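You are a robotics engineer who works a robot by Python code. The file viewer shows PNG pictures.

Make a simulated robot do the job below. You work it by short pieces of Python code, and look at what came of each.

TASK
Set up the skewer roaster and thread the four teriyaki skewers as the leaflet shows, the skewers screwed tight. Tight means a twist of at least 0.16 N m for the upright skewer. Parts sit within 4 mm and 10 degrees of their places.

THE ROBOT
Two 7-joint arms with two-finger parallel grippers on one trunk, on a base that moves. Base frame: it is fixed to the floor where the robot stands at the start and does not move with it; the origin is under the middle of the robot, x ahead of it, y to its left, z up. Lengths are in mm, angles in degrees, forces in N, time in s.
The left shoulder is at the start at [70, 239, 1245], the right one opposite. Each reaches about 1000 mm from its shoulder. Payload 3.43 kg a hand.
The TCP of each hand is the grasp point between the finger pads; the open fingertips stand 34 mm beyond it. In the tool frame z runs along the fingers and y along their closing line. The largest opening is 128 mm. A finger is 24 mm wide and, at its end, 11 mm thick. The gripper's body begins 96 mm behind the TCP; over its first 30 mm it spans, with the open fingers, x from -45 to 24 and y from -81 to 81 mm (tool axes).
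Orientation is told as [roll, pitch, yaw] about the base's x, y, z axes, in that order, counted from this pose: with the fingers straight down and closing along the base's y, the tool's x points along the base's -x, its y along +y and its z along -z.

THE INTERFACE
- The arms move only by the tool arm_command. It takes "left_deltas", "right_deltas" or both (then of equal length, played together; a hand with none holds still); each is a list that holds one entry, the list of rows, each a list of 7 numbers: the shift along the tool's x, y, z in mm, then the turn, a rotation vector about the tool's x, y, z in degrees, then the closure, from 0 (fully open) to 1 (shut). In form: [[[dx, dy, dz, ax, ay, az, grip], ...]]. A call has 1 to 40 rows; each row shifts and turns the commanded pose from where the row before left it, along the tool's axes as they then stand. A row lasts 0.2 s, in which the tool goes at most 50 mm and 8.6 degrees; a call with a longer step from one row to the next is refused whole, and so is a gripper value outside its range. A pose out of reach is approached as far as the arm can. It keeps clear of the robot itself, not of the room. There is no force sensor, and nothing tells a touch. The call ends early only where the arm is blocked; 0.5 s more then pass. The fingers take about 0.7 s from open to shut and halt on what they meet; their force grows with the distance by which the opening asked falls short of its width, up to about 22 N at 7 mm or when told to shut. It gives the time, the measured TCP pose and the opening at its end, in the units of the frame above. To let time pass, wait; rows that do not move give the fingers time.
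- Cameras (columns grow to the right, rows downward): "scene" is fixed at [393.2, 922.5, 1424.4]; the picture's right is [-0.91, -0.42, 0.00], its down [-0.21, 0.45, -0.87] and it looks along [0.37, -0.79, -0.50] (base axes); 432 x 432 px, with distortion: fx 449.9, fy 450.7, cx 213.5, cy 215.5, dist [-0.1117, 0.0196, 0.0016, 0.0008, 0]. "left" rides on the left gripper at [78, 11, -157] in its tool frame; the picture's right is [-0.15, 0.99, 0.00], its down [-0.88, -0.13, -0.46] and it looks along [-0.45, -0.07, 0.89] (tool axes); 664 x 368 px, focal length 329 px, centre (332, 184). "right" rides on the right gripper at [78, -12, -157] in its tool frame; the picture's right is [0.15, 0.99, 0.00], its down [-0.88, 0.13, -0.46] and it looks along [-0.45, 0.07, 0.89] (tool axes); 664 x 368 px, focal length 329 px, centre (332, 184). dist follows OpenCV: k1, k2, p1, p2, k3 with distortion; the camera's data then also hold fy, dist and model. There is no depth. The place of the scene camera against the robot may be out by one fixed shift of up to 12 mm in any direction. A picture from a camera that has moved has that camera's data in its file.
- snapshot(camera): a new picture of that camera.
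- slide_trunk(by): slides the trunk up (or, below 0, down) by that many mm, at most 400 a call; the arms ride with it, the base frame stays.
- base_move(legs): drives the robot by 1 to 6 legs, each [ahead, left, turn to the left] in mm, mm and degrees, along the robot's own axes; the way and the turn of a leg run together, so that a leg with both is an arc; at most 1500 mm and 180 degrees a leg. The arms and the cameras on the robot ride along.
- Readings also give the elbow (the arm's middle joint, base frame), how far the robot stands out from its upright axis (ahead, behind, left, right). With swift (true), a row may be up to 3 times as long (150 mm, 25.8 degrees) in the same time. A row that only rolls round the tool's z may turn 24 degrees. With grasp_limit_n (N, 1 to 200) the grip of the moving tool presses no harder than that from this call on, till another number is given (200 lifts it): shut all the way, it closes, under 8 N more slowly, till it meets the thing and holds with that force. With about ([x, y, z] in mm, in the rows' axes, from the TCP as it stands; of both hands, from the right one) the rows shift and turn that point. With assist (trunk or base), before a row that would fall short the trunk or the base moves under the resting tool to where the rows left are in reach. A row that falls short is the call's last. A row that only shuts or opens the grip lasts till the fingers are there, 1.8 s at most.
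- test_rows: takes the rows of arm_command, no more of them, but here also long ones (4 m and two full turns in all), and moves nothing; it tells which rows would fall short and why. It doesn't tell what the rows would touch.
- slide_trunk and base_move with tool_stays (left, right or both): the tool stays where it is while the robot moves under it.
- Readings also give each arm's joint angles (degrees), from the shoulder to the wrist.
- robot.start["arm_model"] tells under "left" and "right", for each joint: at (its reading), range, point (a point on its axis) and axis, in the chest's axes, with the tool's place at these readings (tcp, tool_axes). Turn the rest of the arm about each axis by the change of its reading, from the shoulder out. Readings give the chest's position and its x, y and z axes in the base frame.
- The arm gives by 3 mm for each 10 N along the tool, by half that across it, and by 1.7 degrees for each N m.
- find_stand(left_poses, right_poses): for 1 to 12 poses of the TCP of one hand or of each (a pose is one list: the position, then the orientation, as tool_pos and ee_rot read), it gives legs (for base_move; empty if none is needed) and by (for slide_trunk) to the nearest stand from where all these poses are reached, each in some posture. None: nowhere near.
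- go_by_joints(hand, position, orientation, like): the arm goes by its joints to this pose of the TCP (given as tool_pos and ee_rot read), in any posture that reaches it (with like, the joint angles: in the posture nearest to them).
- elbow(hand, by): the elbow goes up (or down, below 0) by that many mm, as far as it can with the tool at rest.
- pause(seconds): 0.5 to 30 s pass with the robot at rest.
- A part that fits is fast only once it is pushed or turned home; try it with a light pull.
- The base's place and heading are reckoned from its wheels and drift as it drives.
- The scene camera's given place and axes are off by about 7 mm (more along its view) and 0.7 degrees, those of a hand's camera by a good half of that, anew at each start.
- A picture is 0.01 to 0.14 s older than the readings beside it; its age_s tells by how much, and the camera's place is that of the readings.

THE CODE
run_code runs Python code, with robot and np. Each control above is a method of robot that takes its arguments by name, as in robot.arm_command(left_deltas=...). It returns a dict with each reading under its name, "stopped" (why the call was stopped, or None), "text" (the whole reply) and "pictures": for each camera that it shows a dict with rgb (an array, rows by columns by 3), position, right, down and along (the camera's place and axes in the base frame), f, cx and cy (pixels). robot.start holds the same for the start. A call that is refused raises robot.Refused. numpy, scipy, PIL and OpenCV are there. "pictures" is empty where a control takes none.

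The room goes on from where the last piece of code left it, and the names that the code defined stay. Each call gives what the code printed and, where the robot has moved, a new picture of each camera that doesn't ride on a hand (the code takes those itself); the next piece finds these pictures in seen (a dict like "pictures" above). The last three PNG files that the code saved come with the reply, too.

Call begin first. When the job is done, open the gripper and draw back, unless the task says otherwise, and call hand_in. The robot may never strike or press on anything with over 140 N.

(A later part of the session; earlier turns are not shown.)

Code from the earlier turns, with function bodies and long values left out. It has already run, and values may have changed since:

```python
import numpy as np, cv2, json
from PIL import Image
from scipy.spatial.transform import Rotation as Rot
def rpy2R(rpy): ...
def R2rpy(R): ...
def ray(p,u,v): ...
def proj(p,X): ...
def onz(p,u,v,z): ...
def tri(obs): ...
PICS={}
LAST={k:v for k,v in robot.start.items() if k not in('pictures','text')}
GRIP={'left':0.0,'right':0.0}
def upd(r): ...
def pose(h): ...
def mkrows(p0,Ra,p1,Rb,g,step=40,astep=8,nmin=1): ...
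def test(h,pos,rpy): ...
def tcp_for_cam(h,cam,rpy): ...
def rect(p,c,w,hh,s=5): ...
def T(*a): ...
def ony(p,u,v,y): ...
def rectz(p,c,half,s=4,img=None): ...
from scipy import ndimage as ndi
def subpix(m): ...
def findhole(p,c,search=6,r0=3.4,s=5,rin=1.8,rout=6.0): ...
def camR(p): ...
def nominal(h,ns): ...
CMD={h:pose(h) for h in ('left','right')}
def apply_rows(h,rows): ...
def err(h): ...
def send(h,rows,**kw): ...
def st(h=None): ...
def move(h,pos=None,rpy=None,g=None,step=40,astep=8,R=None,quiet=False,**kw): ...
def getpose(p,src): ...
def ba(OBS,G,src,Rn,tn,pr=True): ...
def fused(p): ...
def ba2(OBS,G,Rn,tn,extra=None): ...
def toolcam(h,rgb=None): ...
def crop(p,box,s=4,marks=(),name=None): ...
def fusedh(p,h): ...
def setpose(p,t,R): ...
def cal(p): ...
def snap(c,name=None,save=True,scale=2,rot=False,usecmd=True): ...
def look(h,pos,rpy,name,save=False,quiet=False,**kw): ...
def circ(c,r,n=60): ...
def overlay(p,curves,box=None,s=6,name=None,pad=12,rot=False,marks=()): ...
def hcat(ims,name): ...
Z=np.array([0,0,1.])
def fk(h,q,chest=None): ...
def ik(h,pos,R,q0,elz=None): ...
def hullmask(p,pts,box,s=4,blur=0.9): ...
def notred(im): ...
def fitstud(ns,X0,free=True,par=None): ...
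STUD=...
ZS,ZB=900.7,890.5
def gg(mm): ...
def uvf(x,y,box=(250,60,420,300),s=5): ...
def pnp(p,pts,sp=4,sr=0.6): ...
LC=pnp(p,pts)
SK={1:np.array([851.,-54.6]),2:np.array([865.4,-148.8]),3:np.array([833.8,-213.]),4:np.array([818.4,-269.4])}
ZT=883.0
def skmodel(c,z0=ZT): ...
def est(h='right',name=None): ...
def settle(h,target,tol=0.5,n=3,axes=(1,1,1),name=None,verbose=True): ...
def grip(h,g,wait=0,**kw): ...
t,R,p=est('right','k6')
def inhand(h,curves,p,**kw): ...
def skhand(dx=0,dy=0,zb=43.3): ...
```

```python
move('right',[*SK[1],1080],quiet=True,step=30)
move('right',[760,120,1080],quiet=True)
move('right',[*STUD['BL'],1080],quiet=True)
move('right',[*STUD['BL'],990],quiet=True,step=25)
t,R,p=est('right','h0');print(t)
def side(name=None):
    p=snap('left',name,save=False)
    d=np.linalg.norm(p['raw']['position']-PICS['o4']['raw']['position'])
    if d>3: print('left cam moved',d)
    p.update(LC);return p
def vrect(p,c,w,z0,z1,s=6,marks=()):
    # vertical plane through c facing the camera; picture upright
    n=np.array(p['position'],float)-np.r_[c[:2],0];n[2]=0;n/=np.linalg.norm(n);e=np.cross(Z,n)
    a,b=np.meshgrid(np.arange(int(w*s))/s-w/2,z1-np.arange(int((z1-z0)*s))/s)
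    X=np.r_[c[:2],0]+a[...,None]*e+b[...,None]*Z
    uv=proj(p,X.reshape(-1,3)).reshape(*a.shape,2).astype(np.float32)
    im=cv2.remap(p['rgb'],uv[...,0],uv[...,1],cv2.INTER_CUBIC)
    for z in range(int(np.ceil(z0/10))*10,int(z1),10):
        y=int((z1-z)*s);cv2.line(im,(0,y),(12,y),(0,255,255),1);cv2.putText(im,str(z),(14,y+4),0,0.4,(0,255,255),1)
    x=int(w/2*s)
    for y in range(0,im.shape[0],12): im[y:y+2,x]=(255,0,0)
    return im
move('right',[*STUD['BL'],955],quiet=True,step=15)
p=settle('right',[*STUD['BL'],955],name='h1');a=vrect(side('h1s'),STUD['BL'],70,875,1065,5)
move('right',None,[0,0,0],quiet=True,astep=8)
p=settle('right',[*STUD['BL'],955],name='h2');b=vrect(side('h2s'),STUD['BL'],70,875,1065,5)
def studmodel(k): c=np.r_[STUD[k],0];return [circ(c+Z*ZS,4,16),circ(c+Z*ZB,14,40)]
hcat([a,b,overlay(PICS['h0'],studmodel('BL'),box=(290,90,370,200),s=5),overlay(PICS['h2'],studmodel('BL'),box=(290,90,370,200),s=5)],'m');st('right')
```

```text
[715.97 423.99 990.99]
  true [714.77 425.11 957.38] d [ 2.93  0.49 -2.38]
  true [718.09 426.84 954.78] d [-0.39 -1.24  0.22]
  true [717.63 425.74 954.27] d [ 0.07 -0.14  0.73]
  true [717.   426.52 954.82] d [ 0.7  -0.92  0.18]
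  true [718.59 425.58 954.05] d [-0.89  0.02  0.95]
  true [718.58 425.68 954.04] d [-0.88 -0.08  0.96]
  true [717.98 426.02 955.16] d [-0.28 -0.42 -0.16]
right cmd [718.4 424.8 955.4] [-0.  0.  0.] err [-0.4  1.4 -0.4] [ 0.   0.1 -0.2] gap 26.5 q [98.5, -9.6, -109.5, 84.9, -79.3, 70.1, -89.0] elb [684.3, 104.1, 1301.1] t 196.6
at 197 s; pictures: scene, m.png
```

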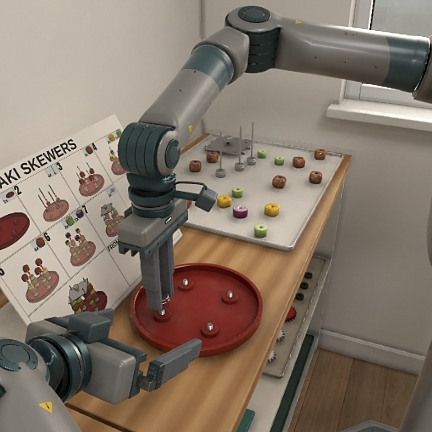

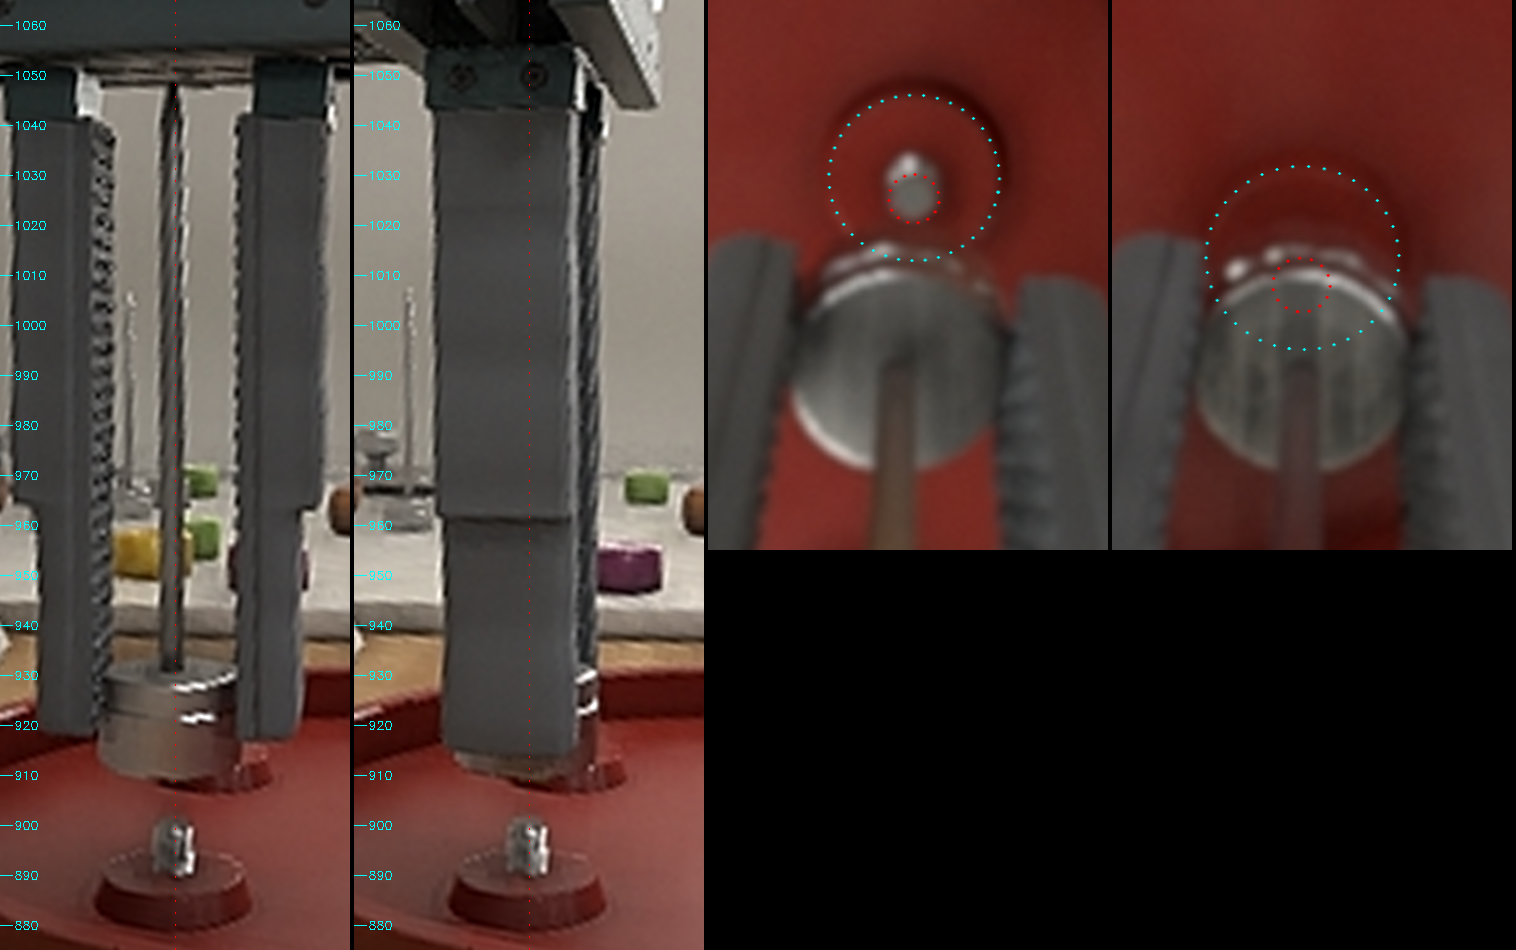

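```python
ims=[]
def rep(tag,k,z0=878,z1=945,w=50,s=6):
    upd(robot.pause(seconds=0.5))
    t,R,p=est('right',tag);e=Rot.from_matrix(R@CMD['right'][1].T).as_rotvec(degrees=True)
    print(tag,'cmd',CMD['right'][0],'true',t,'yaw',R2rpy(R).round(1)[2],'roterr',e,'gap',LAST['right_finger_gap'],'q7',LAST['right_joint angles'][6])
    im=vrect(side(tag+'s'),STUD[k],w,z0,z1,s);cv2.putText(im,tag,(60,15),0,0.5,(255,255,0),1);ims.append(im);return t
for z in (946,943,941,939):
    c=CMD['right'][0].copy();c[2]=z
    move('right',c,quiet=True,step=3)
    rep(f'z{z}','BL')
hcat(ims,'m');
```

```text
z946 cmd [718.37 424.84 946.  ] true [715.96 423.32 947.54] yaw -0.2 roterr [-0.02  0.15 -0.19] gap 26.5 q7 -88.6
z943 cmd [718.37 424.84 943.  ] true [718.01 424.47 944.09] yaw -0.2 roterr [-0.02  0.11 -0.19] gap 26.5 q7 -88.8
z941 cmd [718.37 424.84 941.  ] true [717.22 424.48 941.52] yaw -0.2 roterr [ 0.    0.08 -0.25] gap 26.5 q7 -88.6
z939 cmd [718.37 424.84 939.  ] true [717.9  425.39 940.28] yaw -0.2 roterr [ 0.06  0.02 -0.17] gap 26.5 q7 -88.6
at 201 s; pictures: scene, m.png
```

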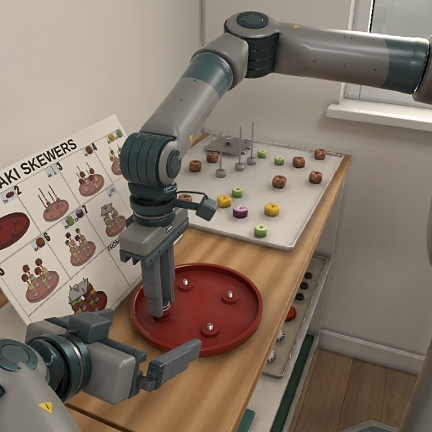

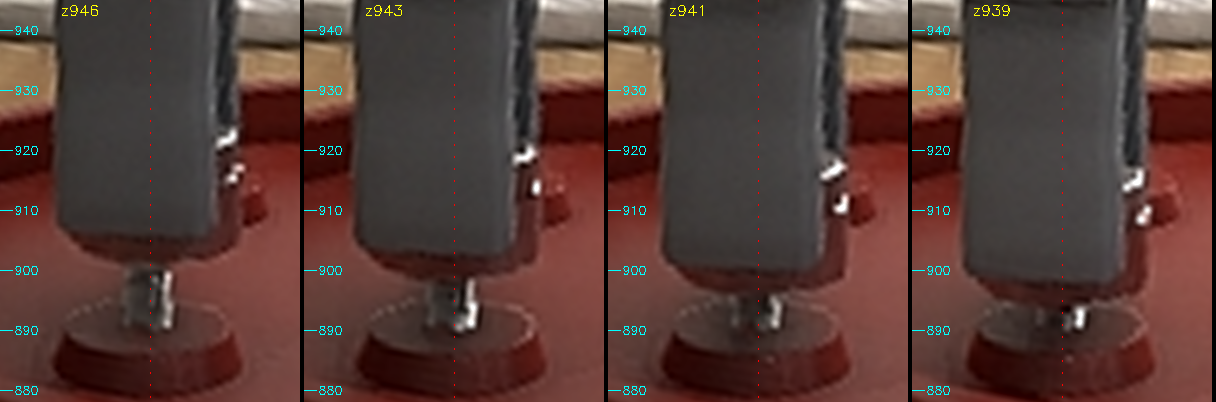

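```python
ims=[]
for z in (937.5,936,934.5):
    c=CMD['right'][0].copy();c[2]=z
    move('right',c,quiet=True,step=3)
    t=rep(f'z{z}','BL')
    if t[2]-z>3.3: break
hcat(ims,'m');
```

```text
z937.5 cmd [718.37 424.84 937.5 ] true [718.57 425.54 938.89] yaw -0.2 roterr [ 0.08  0.01 -0.15] gap 26.5 q7 -88.6
z936 cmd [718.37 424.84 936.  ] true [718.46 425.46 938.9 ] yaw -0.2 roterr [ 0.14 -0.09 -0.16] gap 26.5 q7 -88.4
z934.5 cmd [718.37 424.84 934.5 ] true [718.06 425.94 938.93] yaw -0.2 roterr [ 0.14 -0.16 -0.21] gap 26.5 q7 -88.4
at 204 s; pictures: scene, m.png
```

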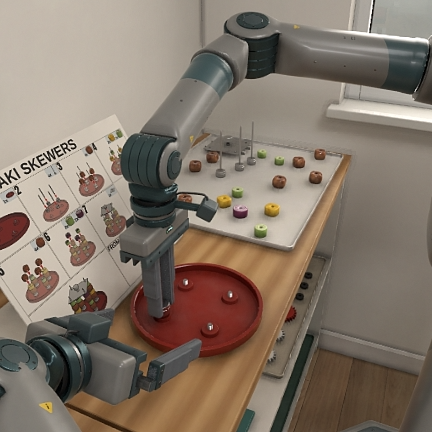

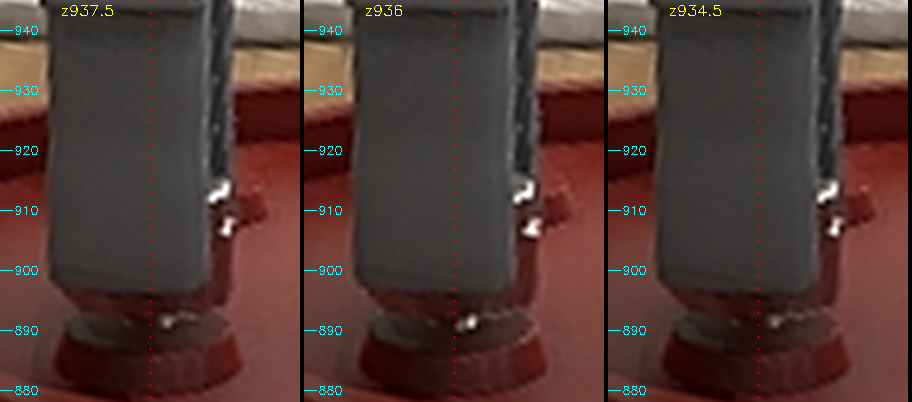

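```python
def spin(h,ang,dz=0,rate=12,**kw):
    n=int(np.ceil(abs(ang)/rate))
    return send(h,[[0,0,float(dz)/n,0,0,float(ang)/n,float(GRIP[h])]]*n,**kw)
ims=[]
c=CMD['right'][0].copy();c[2]=936.3;move('right',c,quiet=True)
rep('a0','BL')
for i in range(3):
    spin('right',80,0.3)
    rep(f'a{i+1}','BL')
hcat(ims,'m');
Image.fromarray(PICS['a3']['rgb']).resize((1328,736),Image.LANCZOS).save('r.png')
```

```text
a0 cmd [718.37 424.84 936.3 ] true [718.06 425.93 938.93] yaw -0.2 roterr [ 0.14 -0.16 -0.23] gap 26.5 q7 -88.4
a1 cmd [718.37 424.84 936.  ] true [717.76 425.3  938.99] yaw -80.1 roterr [-0.08 -0.13 -0.09] gap 26.5 q7 -9.8
a2 cmd [718.37 424.84 935.7 ] true [717.05 426.04 937.7 ] yaw -160.1 roterr [-0.09  0.07 -0.1 ] gap 26.5 q7 68.3
a3 cmd [718.37 424.84 935.4 ] true [717.23 425.76 937.52] yaw 120.0 roterr [ 0.28  0.21 -0.02] gap 26.5 q7 147.1
at 212 s; pictures: scene, m.png, r.png
```

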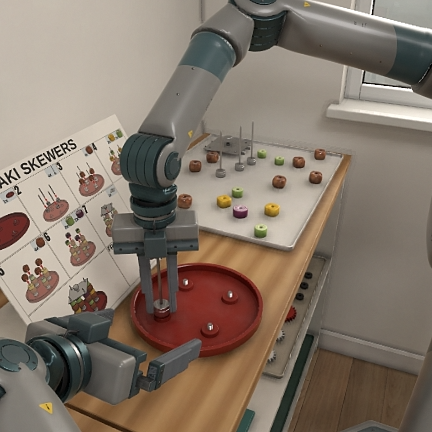

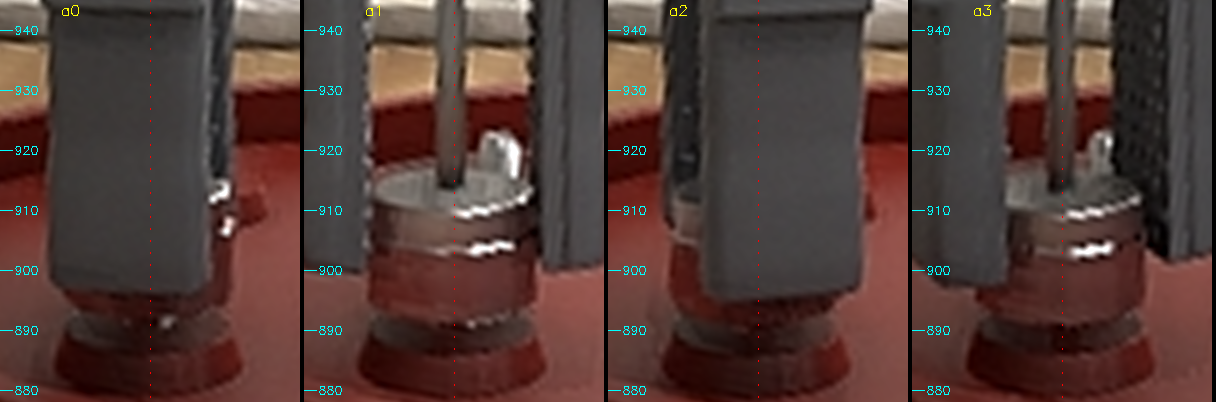

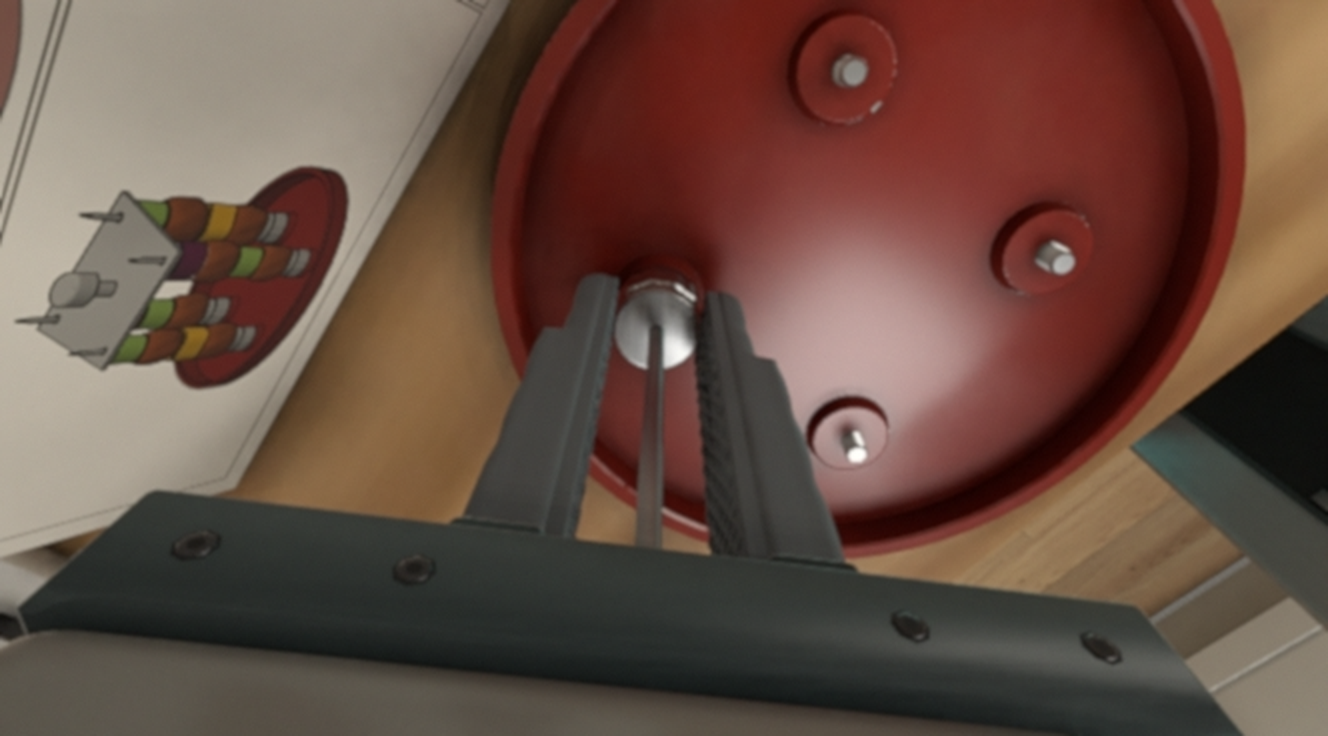

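```python
ims=[]
def setz(z,**kw):
    c=CMD['right'][0].copy();c[2]=z;move('right',c,quiet=True,**kw)
setz(938)
print(grip('right',gg(40)))
rep('open','BL')
spin('right',-150,0,rate=22)
rep('m90','BL')
spin('right',-160,0,rate=22)
rep('back','BL')
hcat(ims+[vrect(PICS['m90s'],STUD['BL'],50,878,1045,4)],'m');
```

```text
39.8
open cmd [718.37 424.84 938.  ] true [716.96 424.22 940.69] yaw 120.1 roterr [-0.17  0.05  0.05] gap 39.8 q7 147.1
m90 cmd [718.37 424.84 938.  ] true [716.84 426.47 940.2 ] yaw -90.1 roterr [ 0.22  0.17 -0.13] gap 39.8 q7 1.1
back cmd [718.37 424.84 938.  ] true [717.64 425.22 940.61] yaw 69.9 roterr [ 0.41 -0.16 -0.11] gap 39.8 q7 -157.7
at 219 s; pictures: scene, m.png
```

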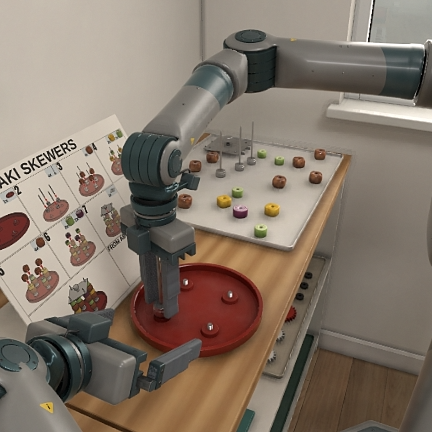

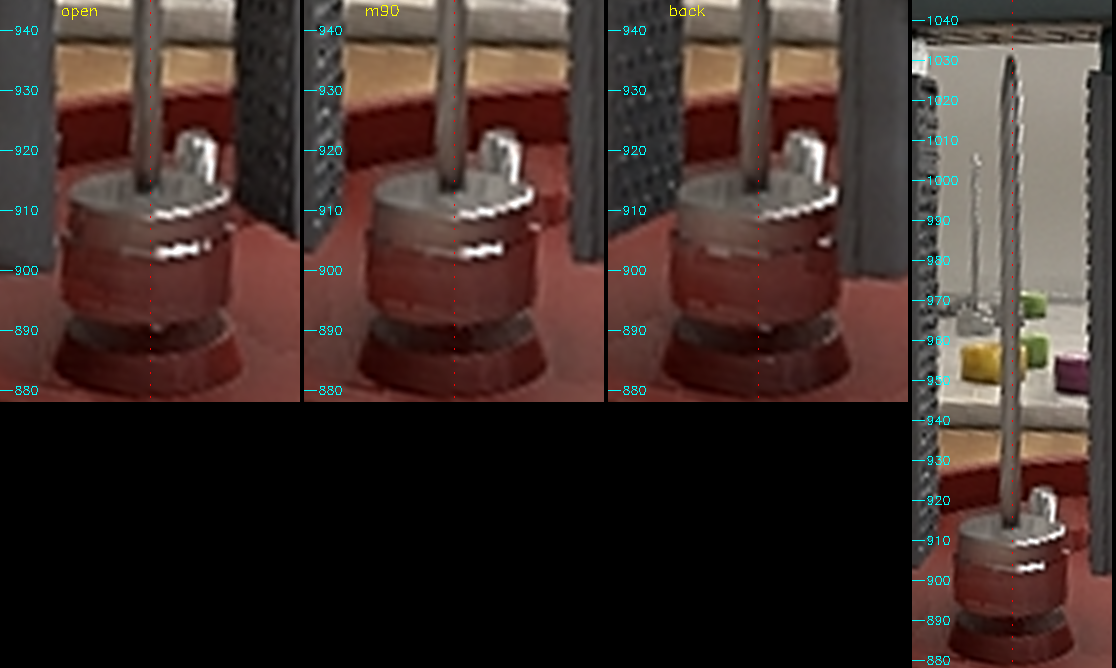

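```python
def vraw(p,c,w,z0,z1,s=6):
    n=np.array(p['position'],float)-np.r_[c[:2],0];n[2]=0;n/=np.linalg.norm(n);e=np.cross(Z,n)
    a,b=np.meshgrid(np.arange(int(w*s))/s-w/2,z1-np.arange(int((z1-z0)*s))/s)
    X=np.r_[c[:2],0]+a[...,None]*e+b[...,None]*Z
    uv=proj(p,X.reshape(-1,3)).reshape(*a.shape,2).astype(np.float32)
    return cv2.remap(p['rgb'],uv[...,0],uv[...,1],cv2.INTER_CUBIC)
HT=vraw(PICS['m90s'],STUD['BL'],20,899,917).astype(np.float32)
def hubz(p,k):
    im=vraw(p,STUD[k],28,889,925).astype(np.float32)
    i,j,sc=subpix(cv2.matchTemplate(im,HT,cv2.TM_CCOEFF_NORMED))
    return round(895.3+(925-i/6-917),2),round(j/6-4,2),round(float(sc),2)
def studs_now(p,ks):
    out={}
    for k in ks:
        X=np.r_[STUD[k],ZS];uv=proj(p,X)
        if not(20<uv[0]<640 and 20<uv[1]<225): continue
        PICS['_']=p
        x,e=fitstud(['_'],X,False,[ZS,ZB,3.95])
        if e<0.13: out[k]=(x-STUD[k]).round(2)
    return out
print([hubz(PICS[n],'BL') for n in ['a1s','a3s','opens','m90s','backs']])
print(studs_now(PICS['m90'],['FL','FR','BR']),studs_now(PICS['back'],['FL','FR','BR']),studs_now(PICS['open'],['FL','FR','BR']))
ims=[]
setz(936.3);rep('pre','BL')
print(grip('right',1.0))
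spin('right',160,0.55);rep('mid','BL')
spin('right',160,0.55);rep('end','BL')
print([hubz(PICS[n],'BL') for n in ['pres','mids','ends']],studs_now(PICS['end'],['FL','FR','BR']))
hcat(ims,'m');
```

```text
[(np.float64(895.52), np.float64(-0.55), 0.85), (np.float64(895.26), np.float64(0.18), 0.79), (np.float64(895.28), np.float64(0.02), 0.93), (np.float64(895.3), np.float64(0.0), 1.0), (np.float64(895.26), np.float64(-0.04), 0.71)]
{'FL': array([-1.09, -0.3 ])} {} {'FR': array([-1.37, -1.22]), 'BR': array([-0.48, -0.67])}
pre cmd [718.37 424.84 936.3 ] true [718.42 425.68 937.51] yaw 69.8 roterr [ 0.33 -0.17 -0.16] gap 39.8 q7 -157.9
27.1
mid cmd [718.37 424.84 935.75] true [717.88 425.54 936.86] yaw -90.0 roterr [ 0.31  0.08 -0.01] gap 27.1 q7 1.2
end cmd [718.37 424.84 935.2 ] true [718.51 424.92 936.86] yaw 109.7 roterr [-0.19 -0.05 -0.3 ] gap 26.8 q7 157.7
[(np.float64(895.28), np.float64(-0.06), 0.7), (np.float64(894.52), np.float64(-1.01), 0.91), (np.float64(893.67), np.float64(-1.35), 0.81)] {'BR': array([-0.08,  0.76])}
at 229 s; pictures: scene, m.png
```

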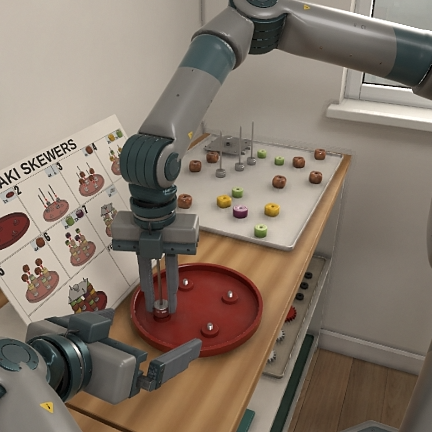

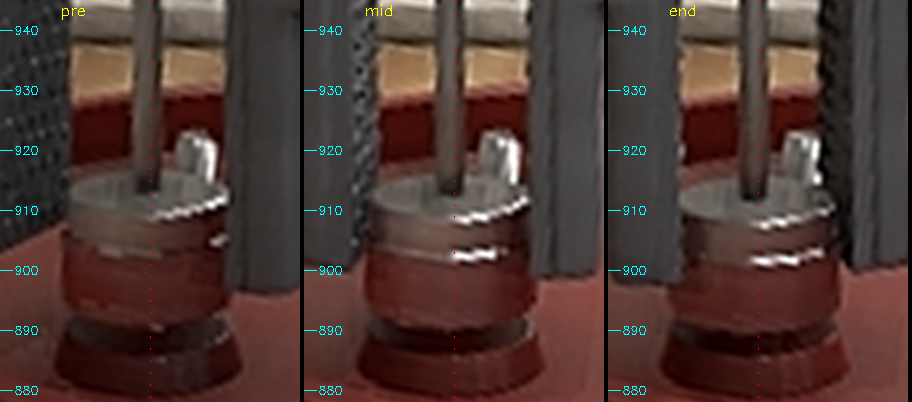

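```python
REF=PICS['o3'];REF.update(LC)
def latshift(p,k,ref=None):
    ref=ref or REF
    t=vraw(ref,STUD[k],14,893,905).astype(np.float32);im=vraw(p,STUD[k],44,890,908).astype(np.float32)
    i,j,sc=subpix(cv2.matchTemplate(im,t,cv2.TM_CCOEFF_NORMED))
    return round(float(-(j/6-15)),2),round(float(sc),2)
def regrip(k,zb,yaw=70):
    # let go, wind back, centre and close on the hub whose bottom is at zb
    grip('right',gg(40))
    y=R2rpy(CMD['right'][1])[2]; q7=LAST['right_joint angles'][6]
    back=q7-(-158)
    spin('right',-back,0,rate=22)
    upd(robot.pause(seconds=0.5))
    settle('right',[*STUD[k],zb+42.5],tol=0.7,n=2,verbose=False)
    t,R,p=est('right');print(' regrip at',t,'cmd',CMD['right'][0],'q7',LAST['right_joint angles'][6])
    return t
def mon(tag,k,others):
    t=rep(tag,k);p=PICS[tag+'s']
    hz=hubz(p,k);print('      hub',[float(x) for x in hz],{o:latshift(p,o) for o in others});return hz[0]
print({o:latshift(PICS['ends'],o) for o in ['FR','FL','BR']})
ims=[]
regrip('BL',893.7)
print(grip('right',1.0))
for i in range(4):
    spin('right',80,0.42);mon(f's{i}','BL',['FR','FL'])
hcat(ims,'m');
```

```text
{'FR': (0.02, 0.95), 'FL': (0.05, 0.98), 'BR': (0.7, 0.87)}
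 regrip at [717.06 425.79 935.2 ] cmd [717.44 425.46 932.88] q7 -153.6
27.3
s0 cmd [717.44 425.46 932.46] true [718.16 424.87 936.5 ] yaw -14.4 roterr [-0.04 -0.38  0.06] gap 27.3 q7 -73.2
      hub [893.91, 1.64, 0.53] {'FR': (-0.3, 0.95), 'FL': (-0.23, 0.97)}
s1 cmd [717.44 425.46 932.04] true [717.39 425.05 934.36] yaw -94.6 roterr [-0.18 -0.25 -0.11] gap 27.3 q7 6.5
      hub [893.34, -0.26, 0.88] {'FR': (-0.17, 0.96), 'FL': (-0.22, 0.97)}
s2 cmd [717.44 425.46 931.62] true [716.48 426.11 934.87] yaw -174.5 roterr [-0.17 -0.01  0.  ] gap 27.3 q7 85.8
      hub [890.27, 0.14, 0.42] {'FR': (-0.12, 0.98), 'FL': (-0.14, 0.97)}
s3 cmd [717.44 425.46 931.2 ] true [717.69 427.   935.03] yaw 105.4 roterr [-0.01 -0.11 -0.06] gap 27.3 q7 164.8
      hub [893.07, 0.68, 0.88] {'FR': (-0.28, 0.95), 'FL': (-0.22, 0.97)}
at 247 s; pictures: scene, m.png
```

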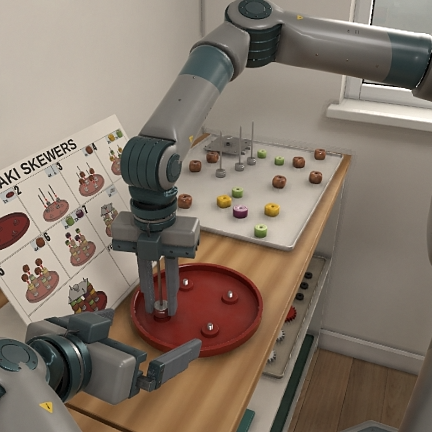

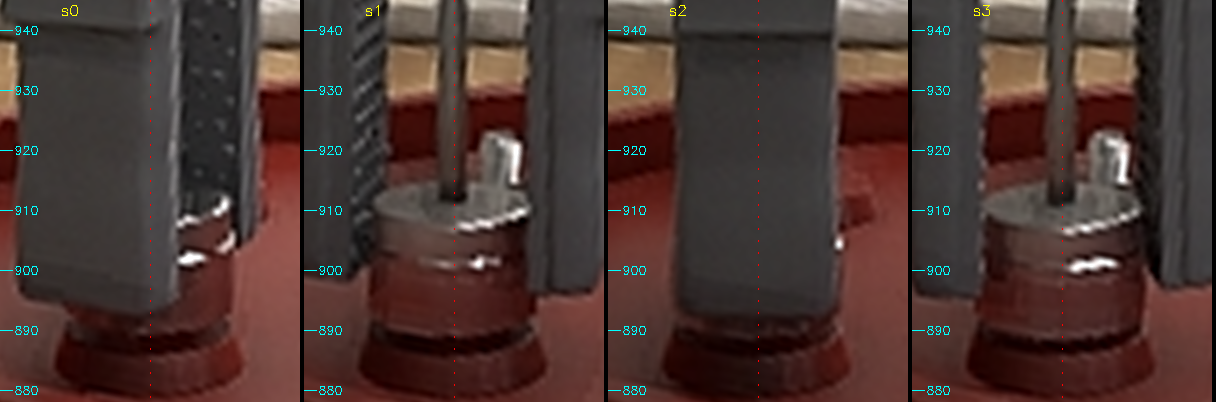

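```python
ims=[]
regrip('BL',893.3)
print(grip('right',1.0))
spin('right',160,0.55);mon('s0','BL',['FR','FL'])
spin('right',158,0.55);mon('s1','BL',['FR','FL'])
regrip('BL',892.3)
print(grip('right',1.0))
for i in range(2):
    spin('right',75,0.26);mon(f's{i+2}','BL',['FR','FL'])
hcat(ims,'m');
```

```text
regrip at [718.9  426.13 935.07] cmd [719.03 424.87 933.11] q7 -156.3
27.0
s0 cmd [719.03 424.87 932.56] true [717.88 424.15 934.98] yaw -92.3 roterr [ 0.23  0.07 -0.47] gap 26.7 q7 3.7
      hub [892.4, -0.54, 0.93] {'FR': (0.03, 0.98), 'FL': (0.17, 0.98)}
s1 cmd [719.03 424.87 932.01] true [717.32 425.17 933.47] yaw 110.1 roterr [ 0.17  0.16 -0.14] gap 26.7 q7 159.5
      hub [891.65, -1.33, 0.8] {'FR': (-0.01, 0.99), 'FL': (0.12, 0.99)}
 regrip at [718.06 425.35 935.09] cmd [719.03 424.87 932.01] q7 -155.6
27.2
s2 cmd [719.03 424.87 931.75] true [717.95 425.94 935.19] yaw -7.6 roterr [-0.06 -0.07 -0.42] gap 27.2 q7 -80.4
      hub [892.41, 2.82, 0.51] {'FR': (-0.0, 0.99), 'FL': (0.1, 0.99)}
s3 cmd [719.03 424.87 931.49] true [718.25 425.61 935.34] yaw -82.2 roterr [-0.19  0.02 -0.02] gap 27.2 q7 -6.0
      hub [891.28, -0.49, 0.86] {'FR': (0.05, 0.98), 'FL': (0.17, 0.98)}
at 272 s; pictures: scene, m.png
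```

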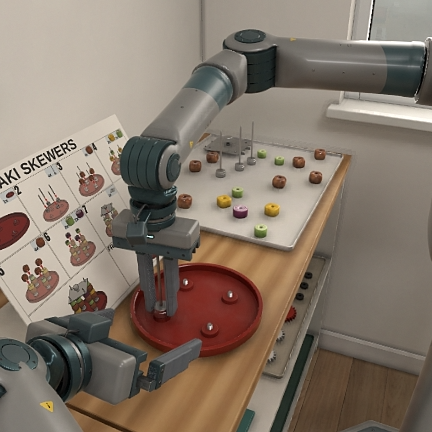

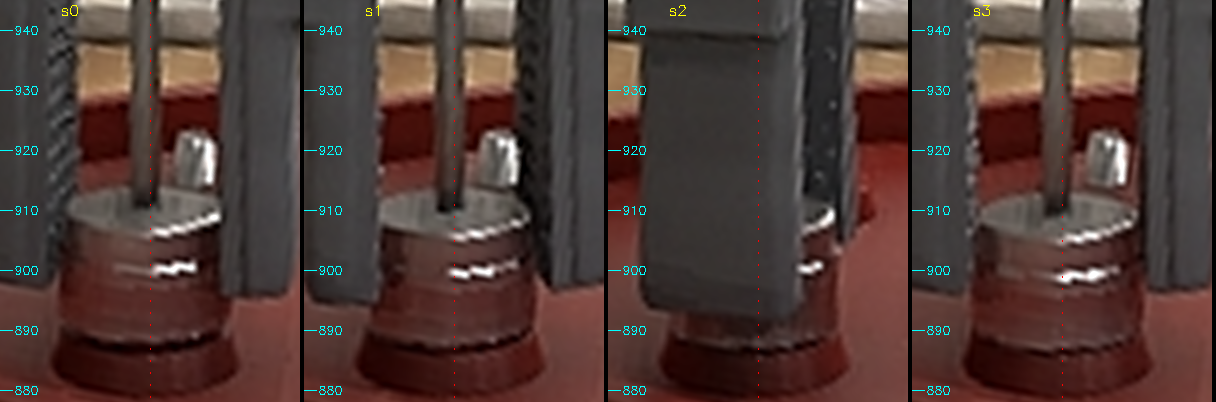

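```python
ims=[]
for i in range(5):
    spin('right',32,0.0,rate=8);mon(f't{i}','BL',['FR','FL'])
    if abs(latshift(PICS[f't{i}s'],'FR')[0])>1.2: break
hcat(ims,'m');
```

```text
t0 cmd [719.03 424.87 931.49] true [718.47 426.25 934.48] yaw -114.4 roterr [-0.34  0.17 -0.22] gap 27.2 q7 26.0
      hub [890.76, -3.85, 0.55] {'FR': (0.01, 0.97), 'FL': (0.12, 0.98)}
t1 cmd [719.03 424.87 931.49] true [718.78 425.68 934.62] yaw -146.4 roterr [-0.16 -0.04 -0.24] gap 27.2 q7 58.1
      hub [885.3, 1.34, 0.42] {'FR': (-0.02, 0.95), 'FL': (0.13, 0.97)}
t2 cmd [719.03 424.87 931.49] true [718.46 425.08 935.62] yaw -178.3 roterr [-0.13 -0.13 -0.06] gap 27.2 q7 90.0
      hub [885.3, -4.0, 0.42] {'FR': (-0.03, 0.99), 'FL': (0.06, 0.98)}
t3 cmd [719.03 424.87 931.49] true [718.23 425.92 935.31] yaw 149.8 roterr [ 0.2  -0.    0.02] gap 26.8 q7 121.7
      hub [891.08, 0.49, 0.51] {'FR': (0.22, 0.97), 'FL': (0.32, 0.97)}
t4 cmd [719.03 424.87 931.49] true [718.78 423.57 934.24] yaw 117.8 roterr [ 0.03 -0.09 -0.02] gap 26.9 q7 153.7
      hub [890.99, 0.77, 0.73] {'FR': (0.01, 0.96), 'FL': (0.26, 0.97)}
at 281 s; pictures: scene, m.png
```

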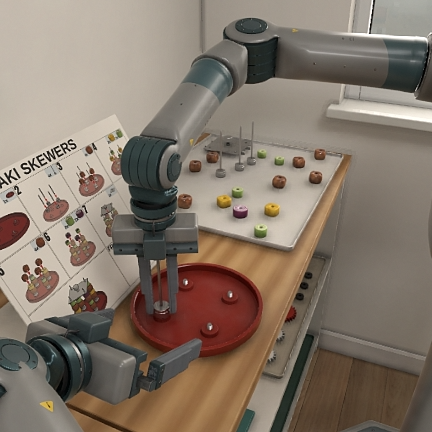

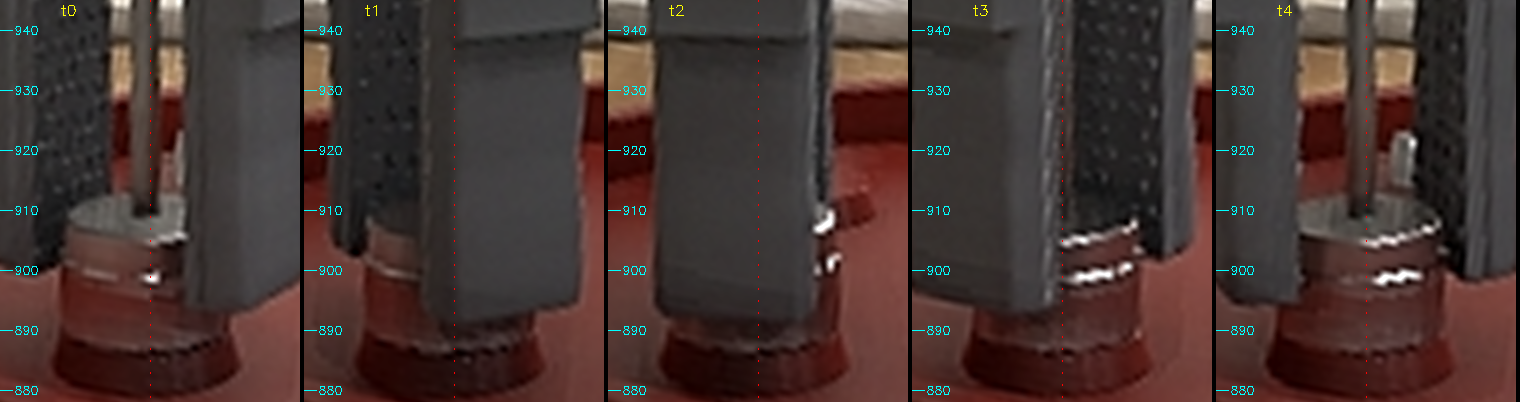

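```python
def hubtop(p,k,zt,world=False,half=16,s=7):
    t,R=p['T']
    n=int(2*half*s)+1
    a,b=np.meshgrid(np.arange(n)/s-half,np.arange(n)/s-half)
    ex,ey=(np.array([1.,0,0]),np.array([0,1.,0])) if world else (R[:,0],-R[:,1])
    X=np.r_[STUD[k],zt]-b[...,None]*ex*[1,1,0]-a[...,None]*ey*[1,1,0]
    uv=proj(p,X.reshape(-1,3)).reshape(n,n,2).astype(np.float32)
    im=cv2.remap(p['rgb'],uv[...,0],uv[...,1],cv2.INTER_CUBIC)
    g=im.astype(np.float32).mean(2);d=(g-cv2.GaussianBlur(g,(0,0),12))/(cv2.GaussianBlur(g,(0,0),12)+10)
    e=np.clip(128+900*cv2.GaussianBlur(d,(0,0),2),0,255).astype(np.uint8)
    return np.vstack([im,np.repeat(e[...,None],3,2)])
hcat([hubtop(PICS[n],'BL',908.3) for n in ['s2','s3','t0','t1','t2','t3','t4']],'m');
```

```text
at 281 s; pictures: m.png
```

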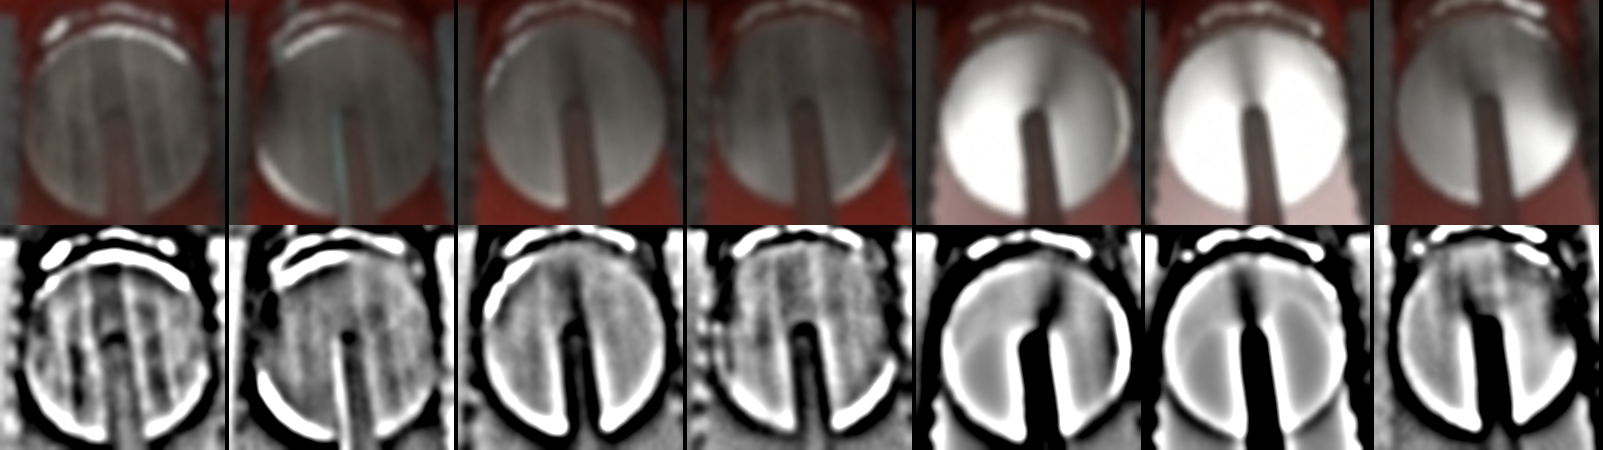

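```python
def relmotion(pa,pb,z=886):
    # motion of the hand between two pictures, from the static scene (rigid fit on the plane z)
    t,R=pa['T'];c=np.array([t[0],t[1],z])
    q=dict(pa);q['rgb']=pb['rgb'];s=2;half=170
    A=rectz(pa,c,half,s).astype(np.float32).mean(2);B=rectz(q,c,half,s).astype(np.float32).mean(2)
    m=np.zeros((368,664,3),np.uint8);m[4:236,4:660]=255
    cv2.fillPoly(m,[np.array([(265,120),(400,135),(480,300),(180,260)])],(0,0,0))
    M=(rectz(pa,c,half,s,img=m)[...,0]>250).astype(np.uint8);M=cv2.erode(M,np.ones((9,9),np.uint8))
    hp=lambda I:np.log(cv2.GaussianBlur(I,(0,0),1)+10)-np.log(cv2.GaussianBlur(I,(0,0),4)+10)
    W=np.eye(2,3,dtype=np.float32);M=cv2.erode(M,np.ones((17,17),np.uint8))
    cc,W=cv2.findTransformECC(hp(A),hp(B),W,cv2.MOTION_EUCLIDEAN,(3,100,1e-6),M,1)
    ang=np.degrees(np.arctan2(W[1,0],W[0,0]));ctr=np.array([half*s,half*s]);d=(W[:,:2]@ctr+W[:,2]-ctr)/s
    return round(float(ang),3),d.round(2),round(float(cc),3)   # +ang: the hand turned anticlockwise (yaw up)
def springback(tag):
    pa=snap('right',tag+'a',save=False);qa=LAST['right_joint angles'][6];ya=LAST['right_ee_rot'][2]
    grip('right',gg(40));upd(robot.pause(seconds=0.5))
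    pb=snap('right',tag+'b',save=False)
    print('springback',relmotion(pa,pb),'q7',qa,LAST['right_joint angles'][6],'yaw',ya,LAST['right_ee_rot'][2])
springback('u0')
pa=snap('right',save=False);spin('right',-2);upd(robot.pause(seconds=0.5));pb=snap('right',save=False);print('test +2 yaw',relmotion(pa,pb))
```

```text
springback (-0.024, array([0.64, 0.52]), 0.988) q7 153.7 153.6 yaw 117.8 117.8
test +2 yaw (1.659, array([-0.41, -0.1 ]), 0.971)
at 284 s; pictures: scene
```

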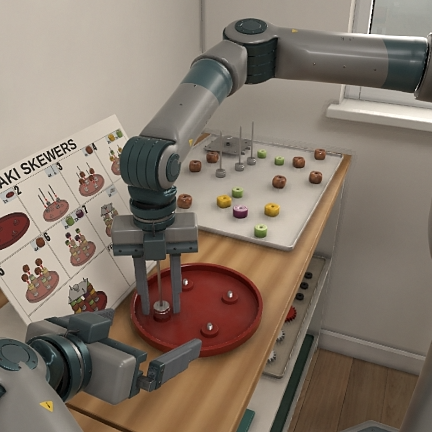

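```python
ims=[]
regrip('BL',891.0)
print(grip('right',1.0))
for i in range(6):
    spin('right',25,0.0,rate=8.5);mon(f'v{i}','BL',['FR','FL'])
    if abs(latshift(PICS[f'v{i}s'],'FR')[0])>1.2: break
hcat(ims,'m');
```

```text
regrip at [717.4  425.41 933.1 ] cmd [718.07 425.09 930.48] q7 -157.2
26.8
v0 cmd [718.07 425.09 930.48] true [718.13 425.41 933.1 ] yaw 44.7 roterr [-0.18 -0.    0.06] gap 27.2 q7 -132.7
      hub [885.3, 4.0, 0.34] {'FR': (0.03, 0.98), 'FL': (0.08, 0.98)}
v1 cmd [718.07 425.09 930.48] true [717.62 425.42 933.81] yaw 19.5 roterr [ 0.13 -0.07 -0.12] gap 27.6 q7 -107.4
      hub [885.3, 2.69, 0.41] {'FR': (-0.03, 0.99), 'FL': (0.03, 0.99)}
v2 cmd [718.07 425.09 930.48] true [717.77 425.17 933.27] yaw -5.2 roterr [0.22 0.23 0.17] gap 27.6 q7 -83.1
      hub [891.81, 2.78, 0.41] {'FR': (0.07, 0.99), 'FL': (0.18, 0.98)}
v3 cmd [718.07 425.09 930.48] true [717.76 425.67 933.75] yaw -29.9 roterr [0.18 0.05 0.48] gap 26.9 q7 -58.1
      hub [891.06, 0.52, 0.52] {'FR': (0.05, 0.99), 'FL': (0.1, 0.98)}
v4 cmd [718.07 425.09 930.48] true [717.78 425.87 933.82] yaw -55.4 roterr [-0.14 -0.16  0.  ] gap 26.8 q7 -32.7
      hub [890.99, 0.86, 0.7] {'FR': (0.02, 0.97), 'FL': (0.15, 0.98)}
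v5 cmd [718.07 425.09 930.48] true [717.56 425.76 933.38] yaw -80.6 roterr [ 0.01 -0.15 -0.25] gap 26.8 q7 -7.4
      hub [891.07, 0.48, 0.86] {'FR': (0.0, 0.96), 'FL': (0.21, 0.98)}
at 299 s; pictures: scene, m.png
```

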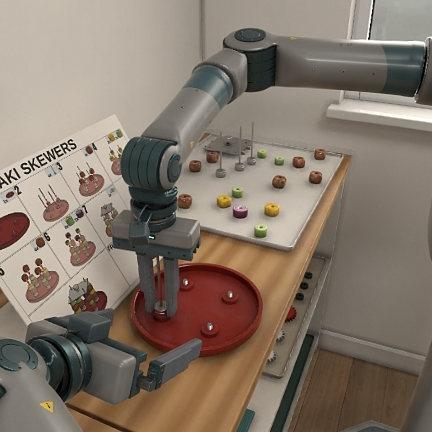

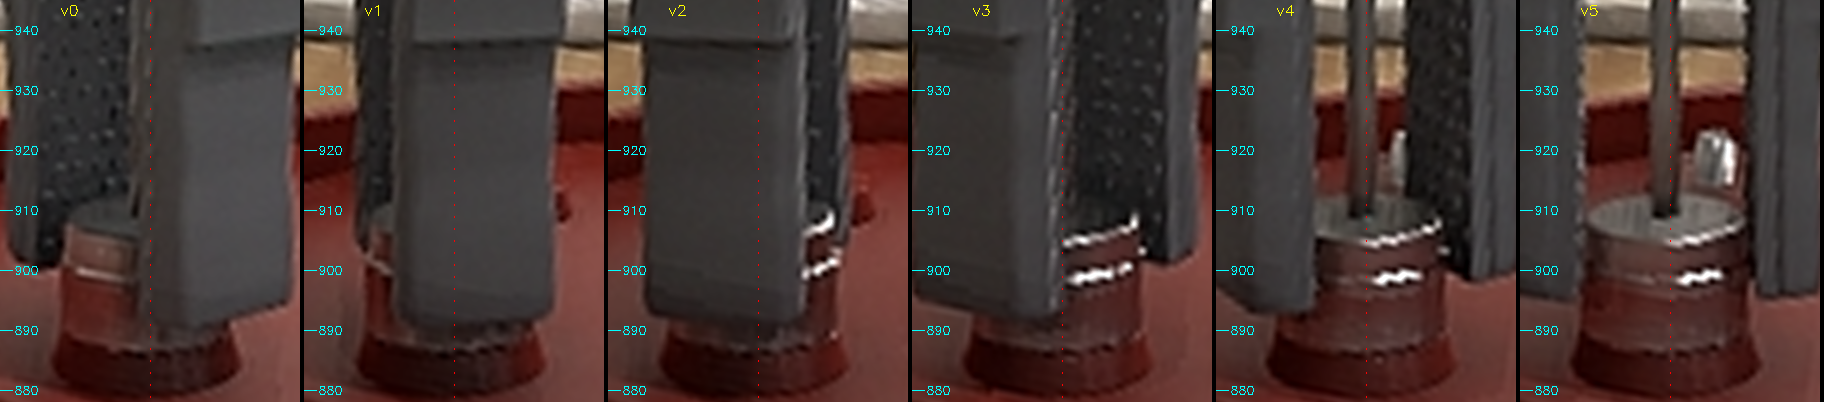

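```python
def lagtest(n=8,step=2.0,sign=1):
    pa=snap('right',save=False);out=[];tot=0
    for i in range(n):
        spin('right',sign*step);upd(robot.pause(seconds=0.5));pb=snap('right',save=False)
        a,d,cc=relmotion(pa,pb);tot+=sign*step+a
        out.append((round(tot,2),LAST['right_finger_gap'],LAST['right_joint angles'][6],round(err('right')[1][2],2)));pa=pb
    print([tuple(map(float,o)) for o in out])
springback('w0')
lagtest(5)
print(grip('right',1.0))
lagtest(12)
springback('w1')
```

```text
springback (0.027, array([-0.07, -0.08]), 0.994) q7 -7.4 -7.4 yaw -80.6 -80.6
Traceback (most recent call last):
  File "code49", line 10, in <module>
    lagtest(5)
    ~~~~~~~^^^
  File "code49", line 6, in lagtest
    a,d,cc=relmotion(pa,pb);tot+=sign*step+a
           ~~~~~~~~~^^^^^^^
  File "code47", line 12, in relmotion
    cc,W=cv2.findTransformECC(hp(A),hp(B),W,cv2.MOTION_EUCLIDEAN,(3,100,1e-6),M,1)
         ~~~~~~~~~~~~~~~~~~~~^^^^^^^^^^^^^^^^^^^^^^^^^^^^^^^^^^^^^^^^^^^^^^^^^^^^^
cv2.error: OpenCV(4.12.0) /io/opencv/modules/video/src/ecc.cpp:589: error: (-7:Iterations do not converge) The algorithm stopped before its convergence. The correlation is going to be minimized. Images may be uncorrelated or non-overlapped in function 'findTransformECC'
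at 303 s; pictures: scene
```

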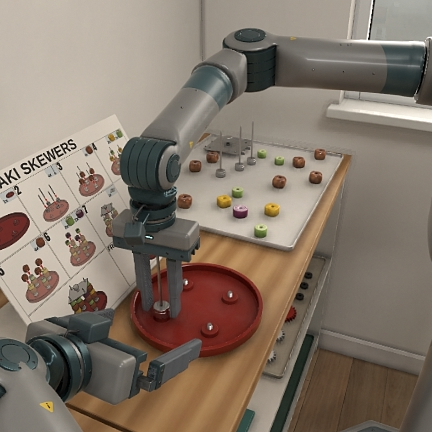

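```python
FM=np.zeros((368,664,3),np.uint8);FM[4:236,4:660]=255
cv2.fillPoly(FM,[np.array([(265,120),(400,135),(480,300),(180,260)])],(0,0,0))
def devrel(pa,pb,z=886):
    # both pictures rectified with their commanded poses; returns change of (true-cmd) yaw and shift
    A_=dict(pa);B_=dict(pb);setpose(A_,*pa['c']);setpose(B_,*pb['c'])
    t=pa['c'][0];c=np.array([t[0],t[1],z]);s=2;half=170
    A=rectz(A_,c,half,s).astype(np.float32).mean(2);B=rectz(B_,c,half,s).astype(np.float32).mean(2)
    M=((rectz(A_,c,half,s,img=FM)[...,0]>250)&(rectz(B_,c,half,s,img=FM)[...,0]>250)).astype(np.uint8);M=cv2.erode(M,np.ones((25,25),np.uint8))
    W=np.eye(2,3,dtype=np.float32)
    for s1,s2 in((3,8),(1,4)):
        hp=lambda I:np.log(cv2.GaussianBlur(I,(0,0),s1)+10)-np.log(cv2.GaussianBlur(I,(0,0),s2)+10)
        cc,W=cv2.findTransformECC(hp(A),hp(B),W,cv2.MOTION_EUCLIDEAN,(3,100,1e-6),M,1)
    ang=np.degrees(np.arctan2(W[1,0],W[0,0]));ctr=np.array([half*s,half*s]);d=(W[:,:2]@ctr+W[:,2]-ctr)/s
    return round(float(ang),3),d.round(2),round(float(cc),3)
def snapc():
    p=snap('right',save=False);p['c']=CMD['right'];return p
def lagtest(n=8,step=2.0,sign=1,pause=False):
    pa=snapc();out=[];tot=0
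    for i in range(n):
        spin('right',sign*step)
        if pause: upd(robot.pause(seconds=0.5))
        pb=snapc()
        a,d,cc=devrel(pa,pb);tot+=a
        out.append((round(tot,2),LAST['right_finger_gap'],LAST['right_joint angles'][6],round(err('right')[1][2],2)));pa=pb
    print([tuple(map(float,o)) for o in out])
print('open');lagtest(5)
print(grip('right',1.0))
print('shut');lagtest(12)
springback('w1')
```

```text
open
[(-0.23, 40.0, -1.3, -0.3), (0.05, 40.0, 0.3, 0.2), (-0.03, 40.0, 2.3, -0.0), (0.0, 40.0, 4.0, 0.1), (-0.18, 40.0, 5.9, 0.0)]
26.8
shut
[(0.48, 27.5, 7.8, 0.5), (0.27, 27.6, 9.9, 0.2), (0.19, 27.6, 11.8, 0.0), (0.15, 27.6, 14.1, -0.0), (0.14, 27.5, 16.1, 0.1), (0.05, 27.2, 18.1, 0.1), (-0.01, 27.1, 20.0, -0.0), (-0.29, 27.1, 22.7, -0.2), (-0.26, 27.0, 24.7, -0.1), (-0.16, 26.8, 26.6, 0.1), (-0.39, 26.8, 28.6, -0.0), (0.12, 26.8, 30.2, 0.4)]
springback (-0.467, array([ 0.74, -0.26]), 0.978) q7 30.2 30.6 yaw -118.0 -118.5
at 316 s; pictures: scene
```

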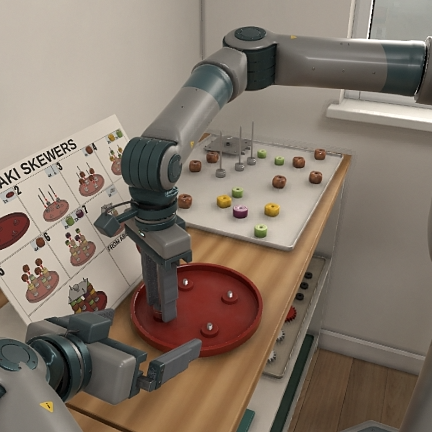

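```python
setz(1085,step=25)
move('right',None,[0,0,-90],g=gg(60),quiet=True)
Image.fromarray(vrect(side('f1'),STUD['BL'],130,875,1045,5)).save('f1.png')
move('right',[760,100,1100],[0,0,-90],quiet=True)
look('right',[840,-170,1090],[0,0,-90],'k10')
look('right',[800,-215,1090],[0,0,-10],'k11')
def rodoff(p,c,z0=915,z1=1000,w=16,s=8,rad=2.4):
    im=vraw(p,c,w,z0,z1,s).astype(np.float32).mean(2)
    msk=vraw(dict(p,rgb=np.full_like(p['rgb'],255)),c,w,z0,z1,s)[...,0]>250
    prof=np.median(im[msk.all(1)],0)
    g=np.gradient(ndi.gaussian_filter1d(prof,2));k=int(rad*s)
    sc=np.array([(g[i+k]-g[i-k]) if k<=i<len(g)-k else 0 for i in range(len(g))]);sc=np.abs(sc)
    i=np.argmax(sc);i=i+0.5*(sc[i-1]-sc[i+1])/(sc[i-1]-2*sc[i]+sc[i+1])
    n=np.array(p['position'],float)-np.r_[c[:2],0];n[2]=0;n/=np.linalg.norm(n);e=np.cross(Z,n)
    return e[:2],i/s-w/2
def fitrod(ns,c,**kw):
    o=[rodoff(PICS[n],c,**kw) for n in ns];A=np.array([a for a,b in o]);b=np.array([b for a,b in o])
    x=np.linalg.lstsq(A,b,rcond=None)[0];print('  offs',b,'res',A@x-b);return c[:2]+x
for k,ns in {2:['k10','k11','e0','e2','k0'],3:['k10','k11','e2','k0','s0'],4:['k10','k11','e0','e2']}.items():
    c=fitrod(ns,SK[k]);print(k,c,c-SK[k]);SK[k]=c
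hcat([overlay(PICS[n],skmodel(SK[2])+skmodel(SK[3])+skmodel(SK[4]),s=3.5) for n in ['k10','k11']],'m');
```

```text
k10 [ 840. -170. 1090.] err [-4.6 -0.4 -0.5] [ 0.1 -0.1 -0.4] q [103.1, 55.3, -97.6, 89.7, -82.6, 92.9, -56.1] elb [532.1, -330.3, 1300.8]
k11 [ 800. -215. 1090.] err [-3.3 -0.7  3.3] [ 0.47 -0.19 -0.3 ] q [101.4, 62.8, -93.5, 94.2, -84.1, 95.7, -138.5] elb [489.0, -362.5, 1295.4]
  offs [-0.49  4.59 -0.55 -0.12  0.83] res [ 0.55 -3.19  1.54  1.53 -1.37]
2 [ 866.11 -150.02] [ 0.71 -1.22]
numpy/_core/fromnumeric.py:3860: RuntimeWarning: Mean of empty slice.
  return _methods._mean(a, axis=axis, dtype=dtype,
numpy/_core/_methods.py:136: RuntimeWarning: invalid value encountered in divide
  ret = um.true_divide(
  offs [0.07 0.38 0.46 5.31  nan] res [nan nan nan nan nan]
3 [nan nan] [nan nan]
  offs [-0.08 -2.89  0.31  0.44] res [-0.11  2.04 -0.95 -1.29]
4 [ 818.63 -268.56] [0.23 0.84]
Traceback (most recent call last):
  File "code51", line 22, in <module>
    hcat([overlay(PICS[n],skmodel(SK[2])+skmodel(SK[3])+skmodel(SK[4]),s=3.5) for n in ['k10','k11']],'m');
          ~~~~~~~^^^^^^^^^^^^^^^^^^^^^^^^^^^^^^^^^^^^^^^^^^^^^^^^^^^^^^^^^^^^
  File "code24", line 10, in overlay
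    im=crop(p,box,s,marks)
  File "code21", line 31, in crop
    im=cv2.warpAffine(p['rgb'],M,(int((x1-x0)*s),int((y1-y0)*s)),flags=cv2.INTER_CUBIC|cv2.WARP_INVERSE_MAP)
                                  ~~~^^^^^^^^^^^
ValueError: cannot convert float NaN to integer
at 329 s; pictures: scene, f1.png
```

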